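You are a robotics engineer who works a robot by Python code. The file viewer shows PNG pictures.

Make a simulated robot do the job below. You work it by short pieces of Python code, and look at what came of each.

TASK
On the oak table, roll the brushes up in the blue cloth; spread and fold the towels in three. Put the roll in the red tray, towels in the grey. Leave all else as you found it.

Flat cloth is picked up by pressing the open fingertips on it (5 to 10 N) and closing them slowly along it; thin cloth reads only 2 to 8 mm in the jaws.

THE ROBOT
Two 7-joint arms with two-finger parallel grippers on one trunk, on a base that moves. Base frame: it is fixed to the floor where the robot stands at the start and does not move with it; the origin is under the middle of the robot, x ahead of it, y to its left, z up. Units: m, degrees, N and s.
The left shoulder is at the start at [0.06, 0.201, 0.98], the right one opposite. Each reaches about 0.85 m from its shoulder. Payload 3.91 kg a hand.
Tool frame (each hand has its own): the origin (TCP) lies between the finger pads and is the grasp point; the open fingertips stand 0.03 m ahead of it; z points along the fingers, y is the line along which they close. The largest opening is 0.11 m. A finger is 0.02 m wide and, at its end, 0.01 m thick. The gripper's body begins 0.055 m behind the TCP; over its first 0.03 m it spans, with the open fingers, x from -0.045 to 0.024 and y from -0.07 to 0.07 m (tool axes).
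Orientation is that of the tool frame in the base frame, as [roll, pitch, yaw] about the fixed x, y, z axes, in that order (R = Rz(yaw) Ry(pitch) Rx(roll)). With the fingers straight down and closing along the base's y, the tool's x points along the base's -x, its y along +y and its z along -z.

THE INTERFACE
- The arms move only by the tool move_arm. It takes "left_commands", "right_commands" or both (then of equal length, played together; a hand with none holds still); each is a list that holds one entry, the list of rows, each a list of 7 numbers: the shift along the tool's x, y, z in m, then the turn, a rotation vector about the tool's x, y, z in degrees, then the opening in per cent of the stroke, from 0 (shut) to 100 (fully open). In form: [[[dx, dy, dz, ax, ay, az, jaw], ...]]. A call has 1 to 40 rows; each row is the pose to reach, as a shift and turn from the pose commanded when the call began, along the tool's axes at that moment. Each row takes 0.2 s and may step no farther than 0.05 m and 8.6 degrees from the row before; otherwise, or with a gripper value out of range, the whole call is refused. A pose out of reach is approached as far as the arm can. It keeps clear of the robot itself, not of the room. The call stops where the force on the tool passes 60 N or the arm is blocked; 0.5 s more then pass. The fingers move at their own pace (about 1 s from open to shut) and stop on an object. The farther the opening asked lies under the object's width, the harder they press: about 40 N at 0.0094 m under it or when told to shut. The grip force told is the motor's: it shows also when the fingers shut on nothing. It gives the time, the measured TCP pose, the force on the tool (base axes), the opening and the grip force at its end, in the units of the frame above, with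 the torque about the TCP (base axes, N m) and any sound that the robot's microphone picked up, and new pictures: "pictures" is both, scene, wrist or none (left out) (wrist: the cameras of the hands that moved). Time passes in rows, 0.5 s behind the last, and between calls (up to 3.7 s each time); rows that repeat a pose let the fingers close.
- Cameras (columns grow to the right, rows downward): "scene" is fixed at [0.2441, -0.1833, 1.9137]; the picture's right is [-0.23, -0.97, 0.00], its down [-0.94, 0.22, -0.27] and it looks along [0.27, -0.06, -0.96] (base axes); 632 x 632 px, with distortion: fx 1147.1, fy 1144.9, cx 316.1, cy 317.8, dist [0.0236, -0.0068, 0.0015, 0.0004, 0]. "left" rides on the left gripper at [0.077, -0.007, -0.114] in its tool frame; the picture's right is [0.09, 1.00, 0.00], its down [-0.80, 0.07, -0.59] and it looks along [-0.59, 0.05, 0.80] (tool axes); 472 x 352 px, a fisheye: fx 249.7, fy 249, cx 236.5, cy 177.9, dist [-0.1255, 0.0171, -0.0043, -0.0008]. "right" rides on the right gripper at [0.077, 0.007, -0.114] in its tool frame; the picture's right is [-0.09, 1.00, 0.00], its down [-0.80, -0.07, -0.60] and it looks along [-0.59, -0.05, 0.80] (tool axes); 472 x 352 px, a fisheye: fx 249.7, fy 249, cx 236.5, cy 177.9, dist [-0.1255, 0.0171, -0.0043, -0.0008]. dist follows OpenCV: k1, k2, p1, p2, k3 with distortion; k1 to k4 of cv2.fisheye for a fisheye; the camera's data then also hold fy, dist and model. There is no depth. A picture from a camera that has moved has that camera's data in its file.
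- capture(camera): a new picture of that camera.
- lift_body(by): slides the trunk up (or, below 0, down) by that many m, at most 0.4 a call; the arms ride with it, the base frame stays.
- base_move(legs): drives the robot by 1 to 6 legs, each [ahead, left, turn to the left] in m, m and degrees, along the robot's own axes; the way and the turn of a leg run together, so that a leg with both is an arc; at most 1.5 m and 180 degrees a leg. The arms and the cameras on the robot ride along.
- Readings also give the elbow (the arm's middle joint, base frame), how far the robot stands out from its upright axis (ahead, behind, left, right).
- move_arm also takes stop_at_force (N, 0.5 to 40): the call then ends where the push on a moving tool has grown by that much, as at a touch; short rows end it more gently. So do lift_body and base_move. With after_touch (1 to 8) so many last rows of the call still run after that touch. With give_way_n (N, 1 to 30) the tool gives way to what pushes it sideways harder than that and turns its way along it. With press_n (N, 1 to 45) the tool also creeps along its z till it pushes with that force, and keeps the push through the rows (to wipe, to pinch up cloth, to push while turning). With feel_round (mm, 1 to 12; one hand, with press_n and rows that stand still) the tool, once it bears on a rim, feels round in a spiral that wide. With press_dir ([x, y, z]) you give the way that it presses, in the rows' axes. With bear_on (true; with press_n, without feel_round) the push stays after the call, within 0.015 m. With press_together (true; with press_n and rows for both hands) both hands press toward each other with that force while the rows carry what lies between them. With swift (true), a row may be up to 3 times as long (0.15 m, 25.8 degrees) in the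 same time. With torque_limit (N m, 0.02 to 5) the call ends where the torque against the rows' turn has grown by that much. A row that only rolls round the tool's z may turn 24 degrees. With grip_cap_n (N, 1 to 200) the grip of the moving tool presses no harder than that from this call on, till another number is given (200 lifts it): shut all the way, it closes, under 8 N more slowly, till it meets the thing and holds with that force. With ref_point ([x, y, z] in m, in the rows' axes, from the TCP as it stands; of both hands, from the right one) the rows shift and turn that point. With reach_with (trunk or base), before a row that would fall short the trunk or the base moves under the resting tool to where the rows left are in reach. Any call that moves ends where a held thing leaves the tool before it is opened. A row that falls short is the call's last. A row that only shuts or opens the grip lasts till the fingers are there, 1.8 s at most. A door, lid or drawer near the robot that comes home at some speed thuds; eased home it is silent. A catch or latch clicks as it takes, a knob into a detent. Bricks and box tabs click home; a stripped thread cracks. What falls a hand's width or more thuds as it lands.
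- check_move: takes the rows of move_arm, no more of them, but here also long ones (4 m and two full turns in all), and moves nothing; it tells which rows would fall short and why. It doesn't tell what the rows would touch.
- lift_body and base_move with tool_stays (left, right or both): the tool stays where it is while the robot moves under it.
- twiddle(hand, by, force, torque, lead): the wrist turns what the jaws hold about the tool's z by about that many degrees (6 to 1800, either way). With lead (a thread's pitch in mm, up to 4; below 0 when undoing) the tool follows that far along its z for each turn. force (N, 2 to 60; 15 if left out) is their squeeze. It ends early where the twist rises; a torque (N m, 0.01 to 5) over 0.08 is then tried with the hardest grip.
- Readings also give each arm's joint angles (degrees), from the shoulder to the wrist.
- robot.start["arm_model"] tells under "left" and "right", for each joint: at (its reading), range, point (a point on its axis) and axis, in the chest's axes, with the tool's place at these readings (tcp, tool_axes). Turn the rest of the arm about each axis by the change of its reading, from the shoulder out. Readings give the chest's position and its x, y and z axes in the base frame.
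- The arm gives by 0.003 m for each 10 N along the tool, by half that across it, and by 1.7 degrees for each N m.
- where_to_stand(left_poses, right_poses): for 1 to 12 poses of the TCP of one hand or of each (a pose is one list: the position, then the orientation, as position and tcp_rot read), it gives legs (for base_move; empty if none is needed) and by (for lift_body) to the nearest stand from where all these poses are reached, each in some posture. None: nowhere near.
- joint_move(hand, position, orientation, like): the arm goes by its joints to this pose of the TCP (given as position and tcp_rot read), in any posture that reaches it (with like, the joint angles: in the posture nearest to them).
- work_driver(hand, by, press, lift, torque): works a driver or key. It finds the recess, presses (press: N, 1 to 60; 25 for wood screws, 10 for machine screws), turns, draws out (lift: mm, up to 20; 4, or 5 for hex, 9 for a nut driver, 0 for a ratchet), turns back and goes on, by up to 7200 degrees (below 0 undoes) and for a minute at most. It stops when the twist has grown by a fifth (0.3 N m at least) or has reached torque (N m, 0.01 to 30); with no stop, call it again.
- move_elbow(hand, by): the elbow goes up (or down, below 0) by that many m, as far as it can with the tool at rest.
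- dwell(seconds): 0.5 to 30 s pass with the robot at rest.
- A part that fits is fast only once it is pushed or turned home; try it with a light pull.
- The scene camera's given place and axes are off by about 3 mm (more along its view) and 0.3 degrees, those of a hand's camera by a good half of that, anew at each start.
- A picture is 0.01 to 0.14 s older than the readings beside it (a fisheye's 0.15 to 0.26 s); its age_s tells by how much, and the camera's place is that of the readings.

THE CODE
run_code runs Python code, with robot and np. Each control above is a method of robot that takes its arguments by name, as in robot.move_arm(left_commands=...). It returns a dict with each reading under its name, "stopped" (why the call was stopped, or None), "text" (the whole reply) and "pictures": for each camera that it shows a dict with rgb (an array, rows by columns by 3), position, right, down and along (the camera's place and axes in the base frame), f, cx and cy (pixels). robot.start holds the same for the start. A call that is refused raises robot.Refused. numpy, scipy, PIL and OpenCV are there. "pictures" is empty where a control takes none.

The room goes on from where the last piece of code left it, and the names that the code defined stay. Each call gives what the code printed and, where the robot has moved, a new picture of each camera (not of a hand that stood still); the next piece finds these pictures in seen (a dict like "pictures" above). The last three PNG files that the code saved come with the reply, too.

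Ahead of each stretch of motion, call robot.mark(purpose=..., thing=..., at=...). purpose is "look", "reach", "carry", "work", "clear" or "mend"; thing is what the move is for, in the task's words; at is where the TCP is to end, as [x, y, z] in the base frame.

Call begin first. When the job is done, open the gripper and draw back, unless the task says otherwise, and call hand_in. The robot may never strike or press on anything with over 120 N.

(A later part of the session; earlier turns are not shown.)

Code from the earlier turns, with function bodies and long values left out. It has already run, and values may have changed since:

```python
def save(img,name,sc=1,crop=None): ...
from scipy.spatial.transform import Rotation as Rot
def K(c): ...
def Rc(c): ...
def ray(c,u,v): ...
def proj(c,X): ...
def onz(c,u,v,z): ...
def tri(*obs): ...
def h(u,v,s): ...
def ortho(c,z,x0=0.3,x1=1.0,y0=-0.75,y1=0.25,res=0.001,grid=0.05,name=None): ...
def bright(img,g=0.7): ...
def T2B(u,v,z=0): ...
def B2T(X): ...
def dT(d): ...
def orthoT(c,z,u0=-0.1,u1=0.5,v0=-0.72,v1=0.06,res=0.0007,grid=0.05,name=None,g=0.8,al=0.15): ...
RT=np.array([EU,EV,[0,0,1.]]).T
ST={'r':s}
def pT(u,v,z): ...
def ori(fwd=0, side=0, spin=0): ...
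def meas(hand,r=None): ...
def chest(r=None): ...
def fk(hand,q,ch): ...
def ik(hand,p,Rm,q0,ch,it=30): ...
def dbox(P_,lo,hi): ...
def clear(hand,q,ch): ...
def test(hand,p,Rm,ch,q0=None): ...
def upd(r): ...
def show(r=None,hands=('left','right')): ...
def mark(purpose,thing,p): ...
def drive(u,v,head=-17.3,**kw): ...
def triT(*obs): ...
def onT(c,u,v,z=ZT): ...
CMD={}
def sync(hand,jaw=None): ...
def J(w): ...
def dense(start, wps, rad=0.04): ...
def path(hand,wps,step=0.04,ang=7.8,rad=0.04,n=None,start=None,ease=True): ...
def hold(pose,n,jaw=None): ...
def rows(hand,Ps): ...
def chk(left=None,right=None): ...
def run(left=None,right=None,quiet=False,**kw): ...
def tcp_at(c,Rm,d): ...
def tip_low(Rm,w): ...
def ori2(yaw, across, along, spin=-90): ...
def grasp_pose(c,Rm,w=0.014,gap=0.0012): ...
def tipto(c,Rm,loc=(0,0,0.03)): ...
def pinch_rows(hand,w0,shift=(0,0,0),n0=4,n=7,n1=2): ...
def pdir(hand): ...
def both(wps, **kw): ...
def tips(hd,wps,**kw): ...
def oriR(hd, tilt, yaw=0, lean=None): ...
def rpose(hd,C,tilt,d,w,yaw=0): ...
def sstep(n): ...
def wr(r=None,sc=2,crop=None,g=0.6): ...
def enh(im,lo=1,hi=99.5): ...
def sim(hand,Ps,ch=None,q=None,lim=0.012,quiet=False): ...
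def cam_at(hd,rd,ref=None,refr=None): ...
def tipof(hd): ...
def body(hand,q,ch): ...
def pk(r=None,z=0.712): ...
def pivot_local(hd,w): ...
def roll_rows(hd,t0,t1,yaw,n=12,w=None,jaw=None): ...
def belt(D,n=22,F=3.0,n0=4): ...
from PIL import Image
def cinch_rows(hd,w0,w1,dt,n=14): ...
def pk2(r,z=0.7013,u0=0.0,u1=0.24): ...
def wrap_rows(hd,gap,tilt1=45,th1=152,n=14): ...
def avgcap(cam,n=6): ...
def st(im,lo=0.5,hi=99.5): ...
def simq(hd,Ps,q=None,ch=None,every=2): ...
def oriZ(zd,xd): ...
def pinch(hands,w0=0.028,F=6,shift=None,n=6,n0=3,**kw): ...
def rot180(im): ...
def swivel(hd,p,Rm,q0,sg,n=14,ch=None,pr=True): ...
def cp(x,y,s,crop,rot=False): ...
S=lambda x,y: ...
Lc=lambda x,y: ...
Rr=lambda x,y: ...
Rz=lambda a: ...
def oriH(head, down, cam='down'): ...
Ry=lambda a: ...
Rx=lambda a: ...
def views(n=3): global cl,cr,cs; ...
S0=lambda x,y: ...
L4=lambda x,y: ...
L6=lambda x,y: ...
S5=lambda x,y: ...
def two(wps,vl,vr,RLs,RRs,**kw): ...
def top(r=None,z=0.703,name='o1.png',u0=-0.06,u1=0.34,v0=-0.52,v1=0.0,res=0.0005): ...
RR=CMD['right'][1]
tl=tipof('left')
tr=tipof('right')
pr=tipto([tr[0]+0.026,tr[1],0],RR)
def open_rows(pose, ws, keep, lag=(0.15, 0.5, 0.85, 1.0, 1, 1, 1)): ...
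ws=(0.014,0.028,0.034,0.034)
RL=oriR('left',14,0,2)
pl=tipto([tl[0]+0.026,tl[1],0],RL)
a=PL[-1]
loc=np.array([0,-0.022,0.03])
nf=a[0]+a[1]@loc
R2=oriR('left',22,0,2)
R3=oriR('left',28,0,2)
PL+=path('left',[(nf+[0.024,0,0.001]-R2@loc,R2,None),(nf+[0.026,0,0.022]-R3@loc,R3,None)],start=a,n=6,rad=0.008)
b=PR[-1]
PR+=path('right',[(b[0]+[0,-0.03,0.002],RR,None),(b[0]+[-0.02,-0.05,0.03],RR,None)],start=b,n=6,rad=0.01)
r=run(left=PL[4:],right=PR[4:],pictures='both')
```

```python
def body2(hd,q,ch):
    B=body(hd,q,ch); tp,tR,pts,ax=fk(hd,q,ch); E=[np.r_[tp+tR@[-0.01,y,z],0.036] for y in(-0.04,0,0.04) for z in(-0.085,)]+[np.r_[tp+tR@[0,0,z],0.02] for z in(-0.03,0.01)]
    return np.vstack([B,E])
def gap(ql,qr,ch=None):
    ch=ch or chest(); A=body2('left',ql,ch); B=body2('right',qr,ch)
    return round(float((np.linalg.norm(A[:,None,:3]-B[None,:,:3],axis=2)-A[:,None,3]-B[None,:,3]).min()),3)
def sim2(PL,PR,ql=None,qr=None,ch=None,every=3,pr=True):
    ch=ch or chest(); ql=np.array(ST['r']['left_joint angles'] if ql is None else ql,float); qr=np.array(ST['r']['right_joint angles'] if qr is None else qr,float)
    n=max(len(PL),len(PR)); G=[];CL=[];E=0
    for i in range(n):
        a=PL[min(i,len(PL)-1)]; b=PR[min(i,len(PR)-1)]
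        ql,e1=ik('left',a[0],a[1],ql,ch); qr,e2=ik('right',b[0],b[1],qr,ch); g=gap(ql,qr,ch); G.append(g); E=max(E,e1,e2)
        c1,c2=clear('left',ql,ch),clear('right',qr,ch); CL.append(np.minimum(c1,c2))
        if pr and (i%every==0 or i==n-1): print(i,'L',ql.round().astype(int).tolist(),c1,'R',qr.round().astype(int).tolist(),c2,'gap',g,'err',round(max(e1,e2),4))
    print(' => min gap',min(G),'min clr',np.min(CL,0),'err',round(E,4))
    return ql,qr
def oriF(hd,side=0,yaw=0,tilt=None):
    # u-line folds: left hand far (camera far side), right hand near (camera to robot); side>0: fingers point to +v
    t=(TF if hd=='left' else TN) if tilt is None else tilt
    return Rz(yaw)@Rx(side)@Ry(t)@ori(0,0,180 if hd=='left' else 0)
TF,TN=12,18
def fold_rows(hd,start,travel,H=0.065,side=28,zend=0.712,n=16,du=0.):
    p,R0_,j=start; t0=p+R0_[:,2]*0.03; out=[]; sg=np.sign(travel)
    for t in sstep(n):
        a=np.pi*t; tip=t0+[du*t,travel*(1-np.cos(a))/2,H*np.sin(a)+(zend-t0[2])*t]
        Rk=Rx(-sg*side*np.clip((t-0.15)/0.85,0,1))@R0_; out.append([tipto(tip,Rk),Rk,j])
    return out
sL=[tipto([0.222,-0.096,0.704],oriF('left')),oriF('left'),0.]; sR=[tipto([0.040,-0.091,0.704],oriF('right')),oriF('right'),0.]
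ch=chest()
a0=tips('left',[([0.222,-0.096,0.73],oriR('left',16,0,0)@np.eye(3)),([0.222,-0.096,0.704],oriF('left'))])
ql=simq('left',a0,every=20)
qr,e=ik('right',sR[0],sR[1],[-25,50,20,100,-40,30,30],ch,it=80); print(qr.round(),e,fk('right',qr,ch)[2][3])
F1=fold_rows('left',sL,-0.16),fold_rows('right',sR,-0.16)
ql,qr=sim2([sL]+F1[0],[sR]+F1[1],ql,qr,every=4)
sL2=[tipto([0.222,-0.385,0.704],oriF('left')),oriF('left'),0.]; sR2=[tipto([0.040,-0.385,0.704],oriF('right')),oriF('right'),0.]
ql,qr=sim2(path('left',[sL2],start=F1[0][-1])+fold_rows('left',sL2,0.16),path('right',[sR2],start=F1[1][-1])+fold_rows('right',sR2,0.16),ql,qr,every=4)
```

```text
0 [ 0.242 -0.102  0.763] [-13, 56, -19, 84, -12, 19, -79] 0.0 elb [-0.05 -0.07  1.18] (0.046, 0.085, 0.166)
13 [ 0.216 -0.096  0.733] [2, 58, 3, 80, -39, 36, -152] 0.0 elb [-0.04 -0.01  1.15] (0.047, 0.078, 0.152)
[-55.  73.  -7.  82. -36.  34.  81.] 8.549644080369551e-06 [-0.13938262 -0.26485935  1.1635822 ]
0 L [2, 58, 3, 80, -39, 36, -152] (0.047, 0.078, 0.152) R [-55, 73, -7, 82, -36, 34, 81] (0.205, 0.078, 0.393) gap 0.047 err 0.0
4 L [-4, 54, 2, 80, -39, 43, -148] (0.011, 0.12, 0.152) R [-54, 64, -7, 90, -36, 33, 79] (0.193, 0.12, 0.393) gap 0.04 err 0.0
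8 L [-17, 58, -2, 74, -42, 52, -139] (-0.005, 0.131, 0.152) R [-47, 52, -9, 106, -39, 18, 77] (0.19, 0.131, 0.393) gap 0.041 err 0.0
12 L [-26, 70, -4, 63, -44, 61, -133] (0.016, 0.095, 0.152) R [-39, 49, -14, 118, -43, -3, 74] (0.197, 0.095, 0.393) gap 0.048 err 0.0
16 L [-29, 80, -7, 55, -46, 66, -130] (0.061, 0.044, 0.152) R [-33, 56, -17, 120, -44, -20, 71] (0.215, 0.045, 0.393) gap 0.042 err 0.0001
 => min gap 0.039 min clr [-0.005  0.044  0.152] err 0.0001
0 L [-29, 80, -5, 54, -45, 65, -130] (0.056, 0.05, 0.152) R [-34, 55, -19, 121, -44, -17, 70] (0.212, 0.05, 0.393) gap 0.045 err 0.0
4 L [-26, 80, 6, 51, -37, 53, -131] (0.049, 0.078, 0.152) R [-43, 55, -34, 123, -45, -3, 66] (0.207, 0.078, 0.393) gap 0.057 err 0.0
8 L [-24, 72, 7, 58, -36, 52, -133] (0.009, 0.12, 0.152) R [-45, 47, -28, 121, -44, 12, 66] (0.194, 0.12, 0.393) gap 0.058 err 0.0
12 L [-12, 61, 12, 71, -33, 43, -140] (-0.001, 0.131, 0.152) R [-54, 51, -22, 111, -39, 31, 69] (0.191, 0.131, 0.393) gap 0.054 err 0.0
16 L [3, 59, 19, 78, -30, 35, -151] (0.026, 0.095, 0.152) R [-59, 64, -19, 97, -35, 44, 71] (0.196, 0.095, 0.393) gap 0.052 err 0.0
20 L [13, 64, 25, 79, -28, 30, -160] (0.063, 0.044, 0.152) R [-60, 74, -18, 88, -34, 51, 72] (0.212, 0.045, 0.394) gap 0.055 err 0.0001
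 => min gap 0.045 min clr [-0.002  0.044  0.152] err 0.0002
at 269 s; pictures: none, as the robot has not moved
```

```python
TF,TN=18,22
hR=[tipto([0.045,-0.091,0.745],oriF('right')),oriF('right'),J(0.028)]
qt,e=ik('right',hR[0],hR[1],[-40,65,15,88,-50,35,70],ch,it=80); print(qt.round(),e,fk('right',qt,ch)[2][3])
q0=np.array(ST['r']['right_joint angles'],float); qL=np.array(ST['r']['left_joint angles'],float)
def jpath(hd,q0,qt,other,n=11):
    for a in np.linspace(0,1,n):
        q=q0+(qt-q0)*a; tp,tR,pts,_=fk(hd,q,chest()); print(round(a,1),(tp+tR[:,2]*0.03).round(3),tR[:,2].round(2),clear(hd,q,chest()),gap(other,q) if hd=='right' else gap(q,other))
jpath('right',q0,qt,qL)
# the same by rows
PR=tips('right',[([0.12,-0.42,0.79],oriR('right',25,0,15)),([0.045,-0.091,0.745],oriF('right'),J(0.028))],rad=0.08)
simq('right',PR,every=3)
```

```text
[-51.  68.   1.  85. -51.  41.  91.] 0.00012687346158692244 [-0.12751605 -0.29517189  1.18329796]
0.0 [ 0.21  -0.432  0.749] [ 0.11  0.53 -0.84] (0.027, 0.08, 0.147) 0.266
0.1 [ 0.244 -0.375  0.755] [ 0.24  0.54 -0.8 ] (0.028, 0.079, 0.139) 0.207
0.2 [ 0.267 -0.322  0.763] [ 0.36  0.54 -0.76] (0.03, 0.082, 0.144) 0.153
0.3 [ 0.28  -0.273  0.772] [ 0.46  0.52 -0.72] (0.033, 0.082, 0.15) 0.111
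0.4 [ 0.282 -0.23   0.778] [ 0.53  0.48 -0.7 ] (0.039, 0.084, 0.151) 0.078
0.5 [ 0.271 -0.192  0.78 ] [ 0.57  0.43 -0.7 ] (0.051, 0.089, 0.168) 0.031
0.6 [ 0.249 -0.159  0.777] [ 0.59  0.36 -0.72] (0.07, 0.096, 0.189) -0.003
0.7 [ 0.214 -0.132  0.77 ] [ 0.58  0.29 -0.76] (0.095, 0.103, 0.217) -0.018
0.8 [ 0.168 -0.111  0.761] [ 0.54  0.2  -0.82] (0.127, 0.11, 0.262) -0.008
0.9 [ 0.111 -0.097  0.752] [ 0.47  0.11 -0.88] (0.164, 0.114, 0.323) 0.007
1.0 [ 0.045 -0.091  0.745] [ 0.37  0.   -0.93] (0.205, 0.115, 0.395) 0.025
0 [ 0.203 -0.447  0.776] [-16, 63, -45, 77, -117, -62, -41] 0.0 elb [-0.04 -0.46  1.15] (0.029, 0.081, 0.154)
3 [ 0.175 -0.441  0.788] [-22, 57, -47, 91, -109, -53, -28] 0.0 elb [-0.06 -0.44  1.19] (0.052, 0.094, 0.207)
6 [ 0.147 -0.435  0.8  ] [-29, 53, -50, 103, -101, -43, -14] 0.0 elb [-0.09 -0.43  1.22] (0.088, 0.106, 0.257)
9 [ 0.12  -0.416  0.808] [-39, 50, -51, 112, -93, -33, 4] 0.0 elb [-0.12 -0.4   1.24] (0.123, 0.117, 0.284)
12 [ 0.097 -0.372  0.809] [-49, 51, -50, 117, -86, -23, 28] 0.0 elb [-0.15 -0.37  1.25] (0.128, 0.123, 0.309)
15 [ 0.078 -0.291  0.799] [-59, 55, -42, 115, -93, -10, 71] 0.0002 elb [-0.18 -0.32  1.24] (0.147, 0.119, 0.323)
18 [ 0.059 -0.206  0.788] [-80, 75, -56, 106, -108, -25, 134] 0.0 elb [-0.27 -0.21  1.17] (0.176, 0.117, 0.347)
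21 [ 0.041 -0.122  0.777] [-95, 99, -75, 93, -97, -53, 170] 0.0302 elb [-0.35 -0.15  1.04] (0.214, 0.121, 0.385)
23 [ 0.034 -0.091  0.773] [-92, 90, -64, 94, -99, -41, 170] 0.0701 elb [-0.34 -0.16  1.1 ] (0.224, 0.115, 0.393)
at 269 s; pictures: none, as the robot has not moved
```

```python
hR=[tipto([0.045,-0.388,0.745],oriF('right')),oriF('right'),J(0.028)]
for g in ([5,35,25,115,-40,25,20],[-10,40,5,115,-30,15,30]):
    qt,e=ik('right',hR[0],hR[1],g,ch,it=80); print(qt.round(),e,fk('right',qt,ch)[2][3])
    jpath('right',q0,qt,qL,n=9)
```

```text
[-50.  50. -40. 126. -59.  -3.  81.] 0.00019277552635752968 [-0.15717    -0.37021746  1.25288974]
0.0 [ 0.21  -0.432  0.749] [ 0.11  0.53 -0.84] (0.027, 0.08, 0.147) 0.266
0.1 [ 0.216 -0.403  0.756] [ 0.21  0.53 -0.82] (0.032, 0.085, 0.164) 0.231
0.2 [ 0.216 -0.381  0.761] [ 0.31  0.51 -0.8 ] (0.043, 0.086, 0.195) 0.211
0.4 [ 0.208 -0.366  0.764] [ 0.38  0.47 -0.8 ] (0.06, 0.088, 0.207) 0.206
0.5 [ 0.193 -0.358  0.764] [ 0.44  0.4  -0.81] (0.082, 0.093, 0.23) 0.199
0.6 [ 0.169 -0.356  0.761] [ 0.46  0.32 -0.83] (0.109, 0.099, 0.249) 0.179
0.8 [ 0.136 -0.361  0.756] [ 0.46  0.22 -0.86] (0.139, 0.106, 0.281) 0.169
0.9 [ 0.094 -0.372  0.75 ] [ 0.43  0.11 -0.89] (0.171, 0.112, 0.33) 0.174
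1.0 [ 0.045 -0.388  0.745] [ 0.37  0.   -0.93] (0.205, 0.115, 0.395) 0.191
[-48.  49. -38. 126. -32.  -2.  52.] 7.085158784985403e-05 [-0.1539049  -0.37962172  1.25449073]
0.0 [ 0.21  -0.432  0.749] [ 0.11  0.53 -0.84] (0.027, 0.08, 0.147) 0.266
0.1 [ 0.225 -0.398  0.763] [ 0.25  0.56 -0.79] (0.031, 0.086, 0.161) 0.229
0.2 [ 0.233 -0.375  0.774] [ 0.38  0.54 -0.75] (0.042, 0.089, 0.188) 0.208
0.4 [ 0.231 -0.361  0.78 ] [ 0.48  0.49 -0.73] (0.06, 0.092, 0.196) 0.205
0.5 [ 0.219 -0.357  0.782] [ 0.55  0.41 -0.73] (0.082, 0.096, 0.217) 0.199
0.6 [ 0.194 -0.359  0.777] [ 0.57  0.31 -0.76] (0.101, 0.101, 0.239) 0.175
0.8 [ 0.157 -0.366  0.767] [ 0.55  0.2  -0.81] (0.126, 0.107, 0.271) 0.167
0.9 [ 0.107 -0.376  0.756] [ 0.49  0.1  -0.87] (0.169, 0.112, 0.324) 0.173
1.0 [ 0.045 -0.388  0.745] [ 0.37  0.   -0.93] (0.21, 0.115, 0.395) 0.196
at 269 s; pictures: none, as the robot has not moved
```

```python
def post(hd,p,Rm,ev,q0,ch=None):
    # posture with the elbow near side position ev (table v), found by self-motion
    ch=ch or chest(); q,e=ik(hd,p,Rm,q0,ch,it=80)
    for _ in range(200):
        tp,tR,pts,ax=fk(hd,q,ch); Jm=np.vstack([np.cross(ax,tp-pts).T,0.3*ax.T]); nv=np.linalg.svd(Jm)[2][-1]
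        d=fk(hd,q+nv,ch)[2][3][1]-pts[3][1]; er=ev-pts[3][1]
        if abs(er)<0.004: break
        q,e=ik(hd,p,Rm,q+nv*2*np.sign(d*er),ch)
    return q,e
def fold_plan(sg,vL,vR,uF=0.212,uN=0.045,tr=0.16):
    sL=[tipto([uF,vL,0.705],oriF('left')),oriF('left'),0.]; sR=[tipto([uN,vR,0.705],oriF('right')),oriF('right'),0.]
    return [sL]+fold_rows('left',sL,sg*tr,H=0.06),[sR]+fold_rows('right',sR,sg*tr,H=0.06)
for TN in (10,):
  for ev in (-0.62,):
    hR=[tipto([0.045,-0.388,0.745],oriF('right')),oriF('right'),J(0.028)]
    qt,e=post('right',hR[0],hR[1],ev,[5,35,25,115,-60,35,40]); print('TN',TN,qt.round(),e,fk('right',qt,ch)[2][3].round(2))
    jpath('right',q0,qt,qL,n=9)
    aL=tips('left',[([0.215,-0.16,0.76],Rz(-30)@oriR('left',22,0,0)),([0.212,-0.392,0.745],oriF('left'))],rad=0.05)
    ql,qr=sim2(aL,[hR],qL,qt,every=5)
    A,B=fold_plan(1,-0.392,-0.388); ql,qr=sim2(A,B,ql,qr,every=4)
    A2,B2=fold_plan(-1,-0.106,-0.105)
    ql,qr=sim2(path('left',[A2[0]],start=A[-1])+A2,path('right',[B2[0]],start=B[-1])+B2,ql,qr,every=4)
```

```text
TN 10 [ 14.  48.  36. 117. -79.  48.  78.] 3.4678602891159093e-07 [-0.08 -0.62  1.17]
0.0 [ 0.21  -0.432  0.749] [ 0.11  0.53 -0.84] (0.027, 0.08, 0.147) 0.266
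0.1 [ 0.225 -0.416  0.73 ] [ 0.26  0.54 -0.8 ] (0.059, 0.056, 0.163) 0.245
0.2 [ 0.232 -0.404  0.717] [ 0.37  0.51 -0.78] (0.083, 0.036, 0.187) 0.236
0.4 [ 0.227 -0.395  0.707] [ 0.44  0.44 -0.78] (0.1, 0.03, 0.194) 0.24
0.5 [ 0.21  -0.388  0.703] [ 0.46  0.36 -0.81] (0.111, 0.036, 0.212) 0.217
0.6 [ 0.182 -0.382  0.703] [ 0.43  0.27 -0.86] (0.118, 0.052, 0.23) 0.189
0.8 [ 0.143 -0.378  0.71 ] [ 0.36  0.19 -0.91] (0.126, 0.075, 0.266) 0.172
0.9 [ 0.096 -0.379  0.724] [ 0.27  0.1  -0.96] (0.138, 0.097, 0.317) 0.171
1.0 [ 0.045 -0.388  0.745] [ 0.17  0.   -0.98] (0.156, 0.125, 0.375) 0.187
0 L [-12, 55, -17, 84, -14, 16, -82] (0.048, 0.085, 0.161) R [14, 48, 36, 117, -79, 48, 78] (0.156, 0.125, 0.375) gap 0.183 err 0.0
5 L [-14, 54, -4, 86, -25, 27, -104] (0.038, 0.109, 0.199) R [14, 48, 36, 117, -79, 48, 78] (0.156, 0.125, 0.375) gap 0.117 err 0.0
10 L [-29, 69, -1, 67, -36, 43, -119] (0.035, 0.11, 0.179) R [14, 48, 36, 117, -79, 48, 78] (0.156, 0.125, 0.375) gap 0.024 err 0.0
12 L [-32, 73, 1, 61, -38, 47, -124] (0.037, 0.112, 0.18) R [14, 48, 36, 117, -79, 48, 78] (0.156, 0.125, 0.375) gap -0.0 err 0.0002
 => min gap -0.0 min clr [0.033 0.085 0.161] err 0.0002
0 L [-31, 77, -1, 60, -39, 43, -123] (0.066, 0.072, 0.18) R [13, 54, 32, 116, -86, 45, 83] (0.168, 0.085, 0.375) gap 0.0 err 0.0
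4 L [-29, 69, 1, 67, -38, 42, -125] (0.036, 0.111, 0.18) R [8, 50, 35, 114, -78, 53, 81] (0.155, 0.123, 0.375) gap -0.001 err 0.0
8 L [-17, 59, 6, 80, -36, 32, -132] (0.03, 0.12, 0.18) R [-7, 57, 35, 105, -73, 67, 84] (0.153, 0.132, 0.375) gap -0.003 err 0.0
12 L [0, 56, 14, 87, -34, 23, -144] (0.054, 0.086, 0.18) R [-20, 69, 32, 91, -71, 77, 86] (0.159, 0.097, 0.375) gap -0.003 err 0.0
16 L [11, 61, 21, 87, -33, 18, -152] (0.086, 0.038, 0.18) R [-25, 78, 29, 81, -72, 82, 86] (0.176, 0.049, 0.375) gap -0.0 err 0.0001
 => min gap -0.003 min clr [0.029 0.038 0.18 ] err 0.0002
0 L [9, 59, 17, 87, -34, 19, -151] (0.082, 0.044, 0.18) R [-25, 78, 30, 81, -72, 79, 86] (0.174, 0.055, 0.375) gap -0.001 err 0.0
4 L [-4, 55, -4, 88, -43, 24, -143] (0.071, 0.072, 0.18) R [-23, 80, 37, 79, -75, 62, 91] (0.168, 0.085, 0.375) gap -0.003 err 0.0002
8 L [-6, 52, -3, 89, -42, 29, -143] (0.047, 0.103, 0.18) R [-21, 75, 39, 82, -73, 63, 90] (0.157, 0.116, 0.375) gap -0.006 err 0.0
12 L [-20, 55, -8, 84, -45, 39, -134] (0.028, 0.121, 0.18) R [-9, 64, 42, 98, -75, 53, 91] (0.152, 0.134, 0.375) gap -0.007 err 0.0
16 L [-30, 65, -10, 75, -46, 50, -127] (0.035, 0.098, 0.18) R [7, 58, 43, 110, -81, 40, 89] (0.156, 0.11, 0.375) gap -0.004 err 0.0
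20 L [-35, 77, -12, 64, -47, 57, -124] (0.074, 0.044, 0.18) R [17, 61, 39, 115, -92, 26, 91] (0.174, 0.055, 0.375) gap -0.001 err 0.0
21 L [-35, 78, -12, 63, -47, 58, -124] (0.078, 0.038, 0.18) R [18, 62, 38, 115, -93, 25, 91] (0.177, 0.049, 0.376) gap -0.001 err 0.0001
 => min gap -0.007 min clr [0.028 0.038 0.18 ] err 0.0002
at 269 s; pictures: none, as the robot has not moved
```

```python
TF,TN=17,23
for ev in (-0.58,):
    hR=[tipto([0.040,-0.388,0.775],oriF('right')),oriF('right'),J(0.028)]
    qt,e=post('right',hR[0],hR[1],ev,[5,35,25,115,-60,35,40]); print('TN',TN,qt.round(),e,fk('right',qt,ch)[2][3].round(2))
    jpath('right',q0,qt,qL,n=9)
    aL=tips('left',[([0.215,-0.16,0.76],Rz(-30)@oriR('left',22,0,0)),([0.214,-0.392,0.735],oriF('left'))],rad=0.05)
    ql,qr=sim2(aL,[hR],qL,qt,every=6)
    A,B=fold_plan(1,-0.392,-0.388,0.214,0.042); ql,qr=sim2(A,B,ql,qr,every=4)
    A2,B2=fold_plan(-1,-0.106,-0.105,0.214,0.042)
    ql,qr=sim2(path('left',[A2[0]],start=A[-1])+A2,path('right',[B2[0]],start=B[-1])+B2,ql,qr,every=4)
```

```text
TN 23 [  2.  38.  24. 127. -95.  38. 100.] 3.0994656770024985e-07 [-0.12 -0.58  1.23]
0.0 [ 0.21  -0.432  0.749] [ 0.11  0.53 -0.84] (0.027, 0.08, 0.147) 0.266
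0.1 [ 0.215 -0.417  0.738] [ 0.23  0.53 -0.81] (0.051, 0.066, 0.169) 0.246
0.2 [ 0.213 -0.403  0.731] [ 0.32  0.5  -0.8 ] (0.07, 0.055, 0.2) 0.235
0.4 [ 0.201 -0.39   0.728] [ 0.38  0.45 -0.81] (0.088, 0.055, 0.213) 0.235
0.5 [ 0.181 -0.379  0.73 ] [ 0.41  0.39 -0.82] (0.104, 0.066, 0.236) 0.217
0.6 [ 0.153 -0.371  0.735] [ 0.42  0.31 -0.85] (0.122, 0.083, 0.257) 0.188
0.8 [ 0.119 -0.369  0.744] [ 0.41  0.22 -0.88] (0.145, 0.104, 0.294) 0.176
0.9 [ 0.08  -0.374  0.758] [ 0.4   0.12 -0.91] (0.175, 0.125, 0.344) 0.181
1.0 [ 0.04  -0.388  0.775] [ 0.39  0.   -0.92] (0.21, 0.145, 0.402) 0.197
0 L [-12, 55, -17, 84, -14, 16, -82] (0.048, 0.085, 0.161) R [2, 38, 24, 127, -95, 38, 100] (0.21, 0.145, 0.402) gap 0.194 err 0.0
6 L [-17, 57, -3, 83, -28, 30, -106] (0.036, 0.105, 0.192) R [2, 38, 24, 127, -95, 38, 100] (0.21, 0.145, 0.402) gap 0.107 err 0.0
12 L [-31, 75, 1, 59, -38, 48, -126] (0.039, 0.103, 0.175) R [2, 38, 24, 127, -95, 38, 100] (0.21, 0.145, 0.402) gap 0.034 err 0.0
 => min gap 0.034 min clr [0.034 0.085 0.161] err 0.0
0 L [-30, 78, 0, 59, -38, 45, -125] (0.063, 0.073, 0.175) R [3, 51, 19, 126, -115, 40, 116] (0.223, 0.075, 0.4) gap 0.049 err 0.0
4 L [-28, 70, 2, 65, -37, 44, -127] (0.031, 0.112, 0.175) R [-4, 46, 21, 125, -99, 43, 107] (0.212, 0.114, 0.4) gap 0.047 err 0.0
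8 L [-16, 59, 7, 78, -35, 34, -134] (0.025, 0.121, 0.175) R [-18, 52, 24, 114, -84, 57, 101] (0.209, 0.122, 0.4) gap 0.048 err 0.0
12 L [0, 57, 14, 85, -33, 25, -145] (0.05, 0.087, 0.175) R [-28, 65, 23, 100, -79, 69, 98] (0.215, 0.088, 0.4) gap 0.05 err 0.0
16 L [12, 62, 22, 86, -31, 20, -154] (0.082, 0.039, 0.175) R [-33, 75, 20, 91, -78, 74, 97] (0.216, 0.042, 0.4) gap 0.054 err 0.0001
 => min gap 0.047 min clr [0.024 0.039 0.175] err 0.0002
0 L [9, 60, 18, 86, -33, 21, -153] (0.078, 0.045, 0.175) R [-33, 75, 22, 91, -79, 71, 98] (0.216, 0.047, 0.4) gap 0.053 err 0.0
4 L [-3, 56, -3, 87, -43, 26, -145] (0.067, 0.073, 0.175) R [-32, 76, 27, 88, -85, 55, 108] (0.212, 0.075, 0.4) gap 0.05 err 0.0
8 L [-5, 52, -2, 87, -42, 31, -144] (0.042, 0.104, 0.175) R [-30, 71, 28, 91, -83, 56, 107] (0.215, 0.106, 0.4) gap 0.044 err 0.0
12 L [-19, 55, -6, 83, -44, 41, -135] (0.023, 0.123, 0.175) R [-20, 59, 29, 107, -90, 45, 114] (0.21, 0.124, 0.4) gap 0.04 err 0.0
16 L [-29, 65, -9, 73, -45, 52, -128] (0.03, 0.099, 0.175) R [-7, 52, 27, 120, -110, 32, 127] (0.215, 0.1, 0.4) gap 0.042 err 0.0
20 L [-34, 77, -11, 62, -46, 59, -125] (0.07, 0.045, 0.175) R [10, 59, 31, 124, -139, 31, 141] (0.208, 0.047, 0.4) gap 0.045 err 0.0
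21 L [-34, 78, -11, 62, -47, 59, -125] (0.075, 0.039, 0.175) R [12, 61, 31, 124, -141, 31, 141] (0.204, 0.042, 0.4) gap 0.045 err 0.0002
 => min gap 0.04 min clr [0.022 0.039 0.175] err 0.0002
at 269 s; pictures: none, as the robot has not moved
```

```python
def jmove(hd,p,Rm,like):
    r=upd(robot.joint_move(hand=hd,position=[float(x) for x in T2B(*p)],orientation=[float(x) for x in Rot.from_matrix(RT@Rm).as_euler('xyz',degrees=True)],like=[float(x) for x in like]))
    sync(hd); show(r,(hd,)); return r
hR=[tipto([0.045,-0.392,0.80],oriF('right')),oriF('right'),J(0.028)]
qt,e=post('right',hR[0],hR[1],-0.58,[5,35,25,115,-60,35,40]); jpath('right',q0,qt,qL,n=6)
mark('reach','green towel',[0.03,-0.388,0.735])
r=jmove('right',hR[0],hR[1],qt)
PL=tips('left',[([0.225,-0.16,0.755],Rz(-30)@oriR('left',22,0,0),J(0.028)),([0.214,-0.388,0.745],oriF('left')),([0.214,-0.391,0.722],oriF('left'))],rad=0.03)
PR=tips('right',[([0.042,-0.388,0.722],oriF('right'),J(0.028))],n=len(PL))
sim2(PL,PR,every=5); chk(left=PL,right=PR)
r=run(left=PL,right=PR,pictures='both'); wr(r)
def pkF(r,v0,v1,z=0.7015,uL=(0.14,0.29),uR=(-0.02,0.13)):
    a=orthoT(r['pictures']['left'],z,u0=uL[0],u1=uL[1],v0=v0,v1=v1,res=0.0003,grid=0.02,g=0.55,al=0.1)
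    b=orthoT(r['pictures']['right'],z,u0=uR[0],u1=uR[1],v0=v0,v1=v1,res=0.0003,grid=0.02,g=0.7,al=0.1)
    Image.fromarray(np.hstack([a,b])).save('o2.png')
pkF(r,-0.46,-0.30)
```

```text
0.0 [ 0.21  -0.432  0.749] [ 0.11  0.53 -0.84] (0.027, 0.08, 0.147) 0.266
0.2 [ 0.224 -0.407  0.747] [ 0.32  0.53 -0.79] (0.054, 0.068, 0.186) 0.238
0.4 [ 0.215 -0.388  0.753] [ 0.44  0.45 -0.77] (0.076, 0.074, 0.207) 0.233
0.6 [ 0.178 -0.375  0.764] [ 0.48  0.33 -0.81] (0.103, 0.103, 0.24) 0.191
0.8 [ 0.119 -0.373  0.779] [ 0.45  0.19 -0.88] (0.138, 0.139, 0.303) 0.175
1.0 [ 0.045 -0.392  0.8  ] [ 0.39  0.   -0.92] (0.2, 0.169, 0.397) 0.192
t 272.0 stopped: None chest [-0.384 -0.28   0.981]
  right p [ 0.0334 -0.3923  0.8276] z [ 0.39  0.   -0.92] y [0. 1. 0.] F [-0.2  1.2 -0.2] w 0.0338 gf 0.0 q [-1, 32, 22, 127, -86, 36, 92] clr (0.201, 0.17, 0.398)
0 L [-12, 56, -17, 84, -14, 16, -82] (0.047, 0.084, 0.159) R [-1, 33, 21, 127, -87, 36, 93] (0.202, 0.165, 0.397) gap 0.191 err 0.0001
5 L [-11, 55, -3, 84, -24, 28, -104] (0.034, 0.106, 0.189) R [-1, 39, 19, 127, -97, 35, 102] (0.208, 0.135, 0.398) gap 0.145 err 0.0001
10 L [-27, 68, 0, 68, -35, 42, -118] (0.029, 0.109, 0.173) R [0, 45, 17, 127, -107, 36, 111] (0.215, 0.105, 0.399) gap 0.082 err 0.0001
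13 L [-30, 76, 1, 59, -38, 46, -125] (0.049, 0.09, 0.175) R [0, 47, 17, 126, -111, 37, 114] (0.219, 0.092, 0.4) gap 0.048 err 0.0001
 => min gap 0.048 min clr [0.028 0.084 0.159] err 0.0002
 sim left 14 rows; min clr shelf/table/wall [0.028 0.084 0.159] at [9 0 0] err 0.0001 q [-30, 76, 1, 59, -38, 46, -125]
 sim right 14 rows; min clr shelf/table/wall [0.202 0.092 0.397] at [ 0 13  0] err 0.0002 q [0, 47, 17, 126, -111, 37, 114]
 check: every row is in reach
t 275.8 stopped: None chest [-0.383 -0.28   0.981]
  left p [ 0.2051 -0.3912  0.7504] z [ 0.29  0.   -0.96] y [ 0. -1. -0.] F [ 0.1 -0.3  0.3] w 0.0279 gf 0.1 q [-31, 76, 1, 60, -38, 46, -125] clr (0.048, 0.092, 0.176)
  right p [ 0.0295 -0.3878  0.7497] z [ 0.39 -0.   -0.92] y [-0.01  1.   -0.  ] F [ 0.   0.9 -0.1] w 0.0278 gf 0.1 q [0, 47, 17, 127, -111, 37, 114] clr (0.221, 0.093, 0.402)
  > left joints allow a turn about the tool's z of: [50.0, -310.0]
  > right joints allow a turn about the tool's z of: [110.0, -350.0]
at 276 s; pictures: scene, right, left, w.png, o2.png
```

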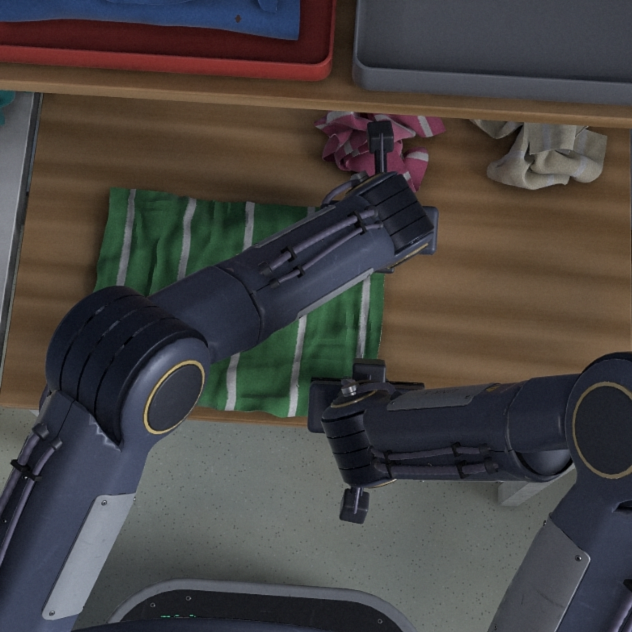

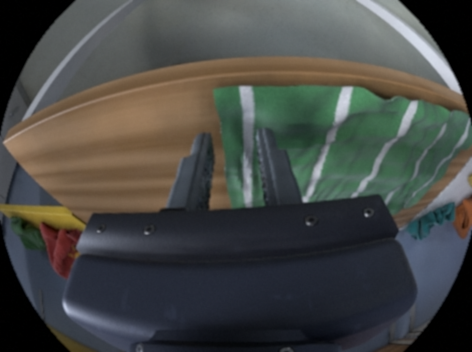

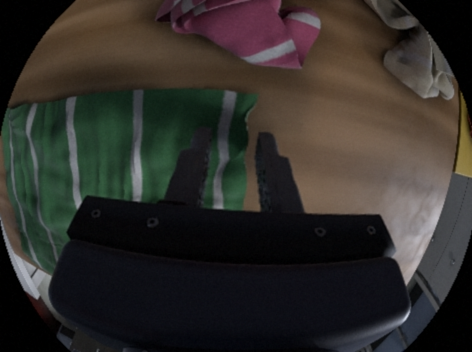

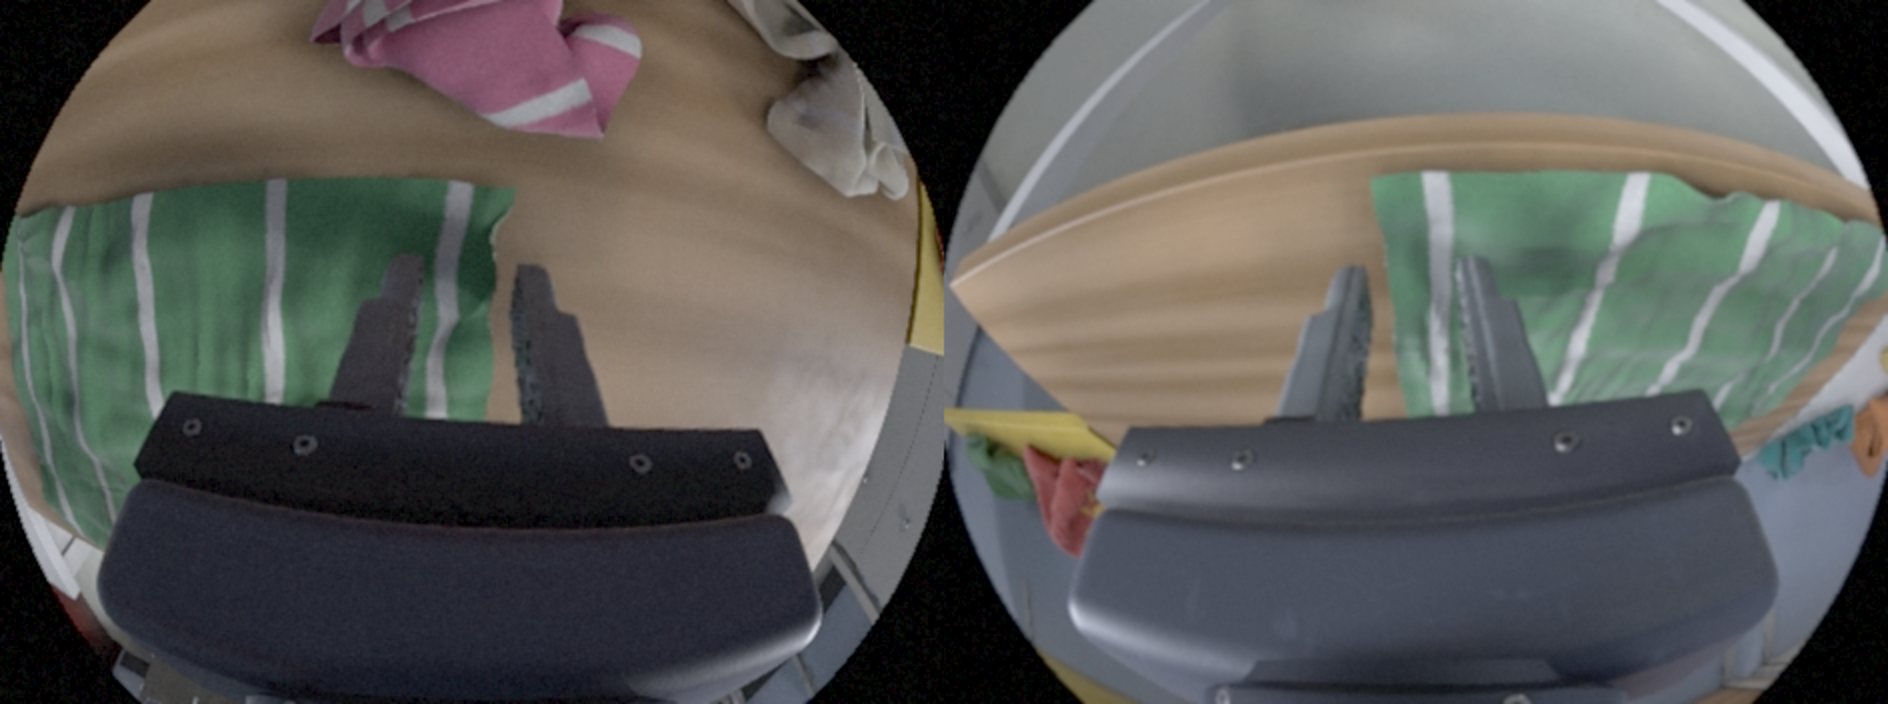

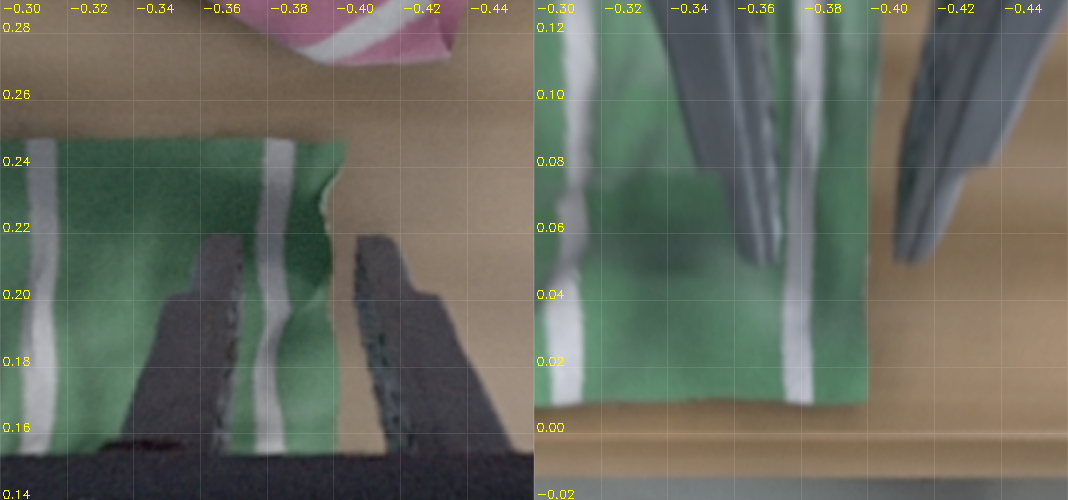

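```python
def down(T,w=0.028,z=0.7018,n=3,R=None):
    PP={}
    for hd,(u,v) in T.items():
        Rm=(R or {}).get(hd,CMD[hd][1]); p=tipto([u,v,0],Rm); p[2]=z-tip_low(Rm,w); PP[hd]=path(hd,[(p,Rm,J(w))],n=n)
    return PP
def pinch(hands,w0=0.028,F=6,n=6,n0=3,pre=None,**kw):
    if pre: run(**pre,pictures='none',quiet=True)
    PP={hd:pinch_rows(hd,w0,n0=n0,n=n,n1=2) for hd in hands}
    if len(hands)==1 or np.allclose(pdir('left'),pdir('right'),atol=0.15): kw['press_dir']=pdir(hands[0])
    return run(**PP,press_n=F,grip_cap_n=30,**kw)
r=pinch(['left','right'],pre=down({'left':(0.214,-0.390),'right':(0.042,-0.390)}),pictures='both'); wr(r,4,(130,50,350,220))
```

```text
t 290.5 stopped: None chest [-0.384 -0.28   0.981]
  left p [ 0.2074 -0.3895  0.7325] z [ 0.3  -0.   -0.96] y [ 0. -1.  0.] F [-0.2 -0.4  5.6] w 0.0019 gf 40.0 q [-30, 78, 0, 59, -39, 44, -125] clr (0.062, 0.073, 0.175)
  right p [ 0.0317 -0.3896  0.7326] z [ 0.39  0.   -0.92] y [-0.  1.  0.] F [0.1 1.6 7.8] w 0.0019 gf 38.9 q [1, 50, 17, 126, -116, 38, 117] clr (0.225, 0.076, 0.4)
  > left joints allow a turn about the tool's z of: [50.0, -330.0]
  > right joints allow a turn about the tool's z of: [110.0, -350.0]
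at 291 s; pictures: scene, right, left, w.png
```

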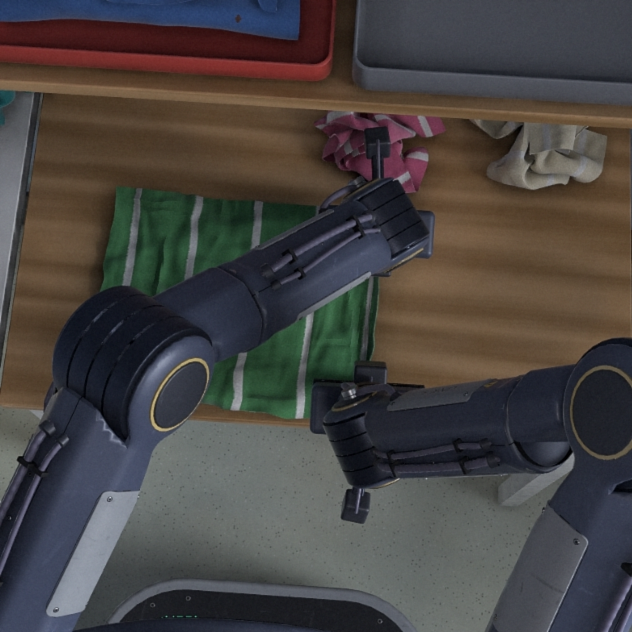

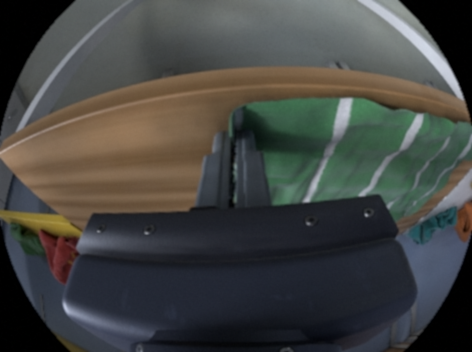

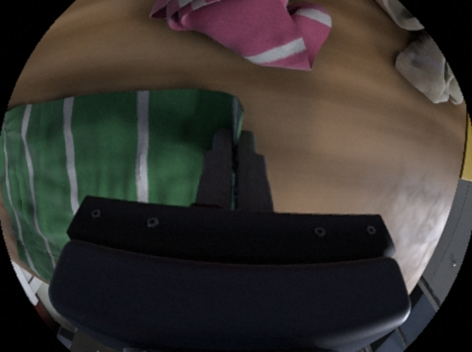

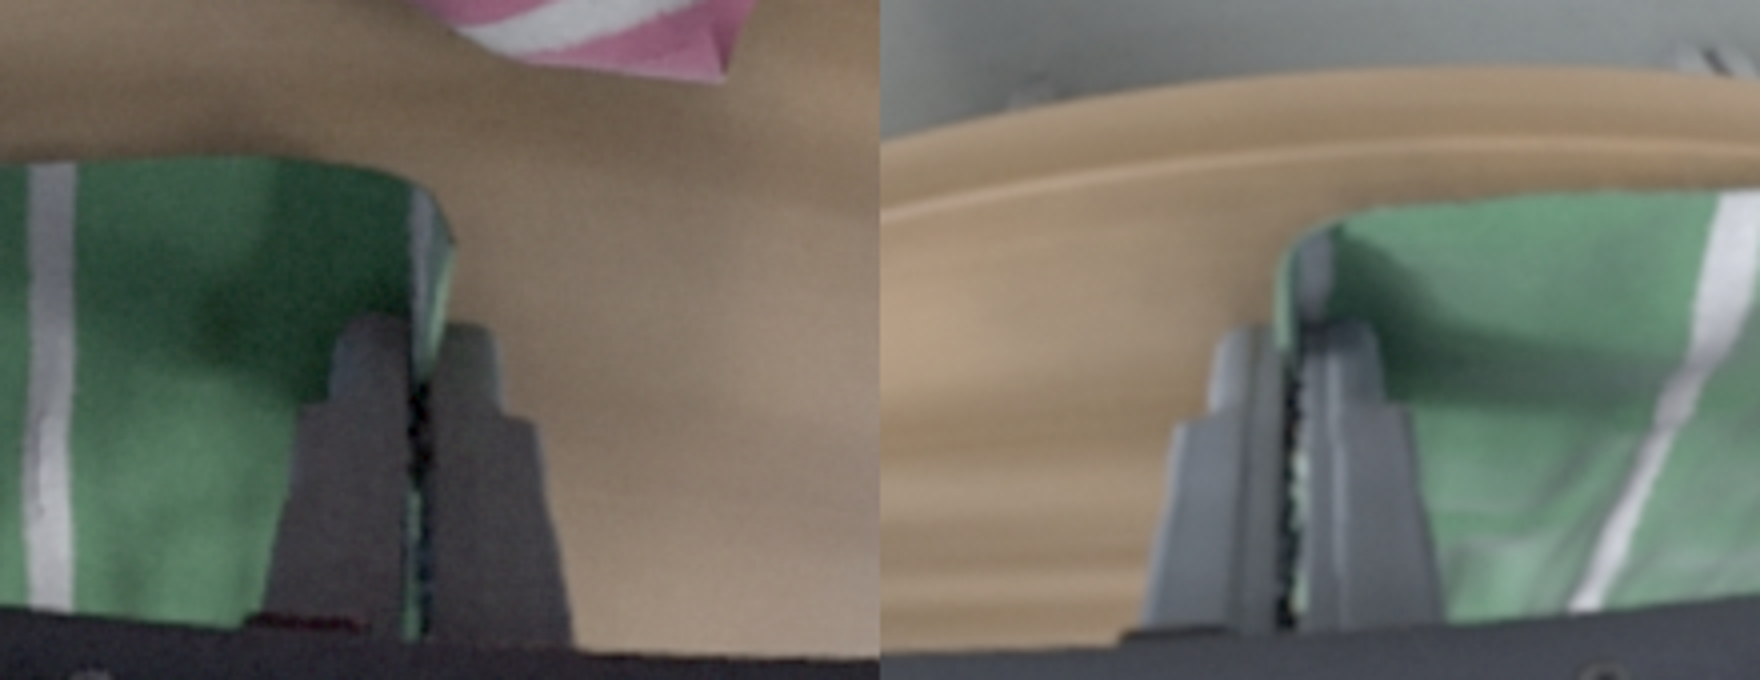

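```python
for hd in ('left','right'): print(hd,tipof(hd))
PL=fold_rows('left',CMD['left'],0.166,H=0.058,zend=0.714,n=15); PR=fold_rows('right',CMD['right'],0.166,H=0.058,zend=0.715,n=15)
sim2(PL,PR,pr=False); chk(left=PL,right=PR)
mark('work','green towel',PL[-1][0])
r=run(left=PL,right=PR,pictures='both'); wr(r); top(r); pkF(r,-0.34,-0.14,z=0.705)
```

```text
left [ 0.21656383 -0.3895216   0.70222686]
right [ 0.04381187 -0.38980027  0.70283062]
 => min gap 0.048 min clr [0.024 0.041 0.173] err 0.0001
 sim left 15 rows; min clr shelf/table/wall [0.024 0.041 0.173] at [ 5 14  0] err 0.0001 q [13, 61, 22, 85, -31, 21, -155]
 sim right 15 rows; min clr shelf/table/wall [0.208 0.045 0.398] at [ 5 14  0] err 0.0001 q [-34, 74, 19, 90, -76, 73, 95]
 check: every row is in reach
t 294.6 stopped: None chest [-0.383 -0.279  0.981]
  left p [ 0.2069 -0.2096  0.7378] z [ 0.29 -0.45 -0.84] y [ 0.   -0.88  0.47] F [ 0.2 -0.   0.5] w 0.0019 gf 40.2 q [13, 61, 23, 86, -33, 21, -154] clr (0.081, 0.041, 0.175)
  right p [ 0.0315 -0.2099  0.7388] z [ 0.39 -0.43 -0.81] y [-0.01  0.88 -0.47] F [0.1 0.6 2.2] w 0.0018 gf 39.7 q [-35, 74, 19, 90, -76, 73, 96] clr (0.221, 0.045, 0.4)
  > left joints allow a turn about the tool's z of: [40.0, -360.0]
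  > right joints allow a turn about the tool's z of: [80.0, -260.0]
at 295 s; pictures: scene, right, left, w.png, o1.png, o2.png
```

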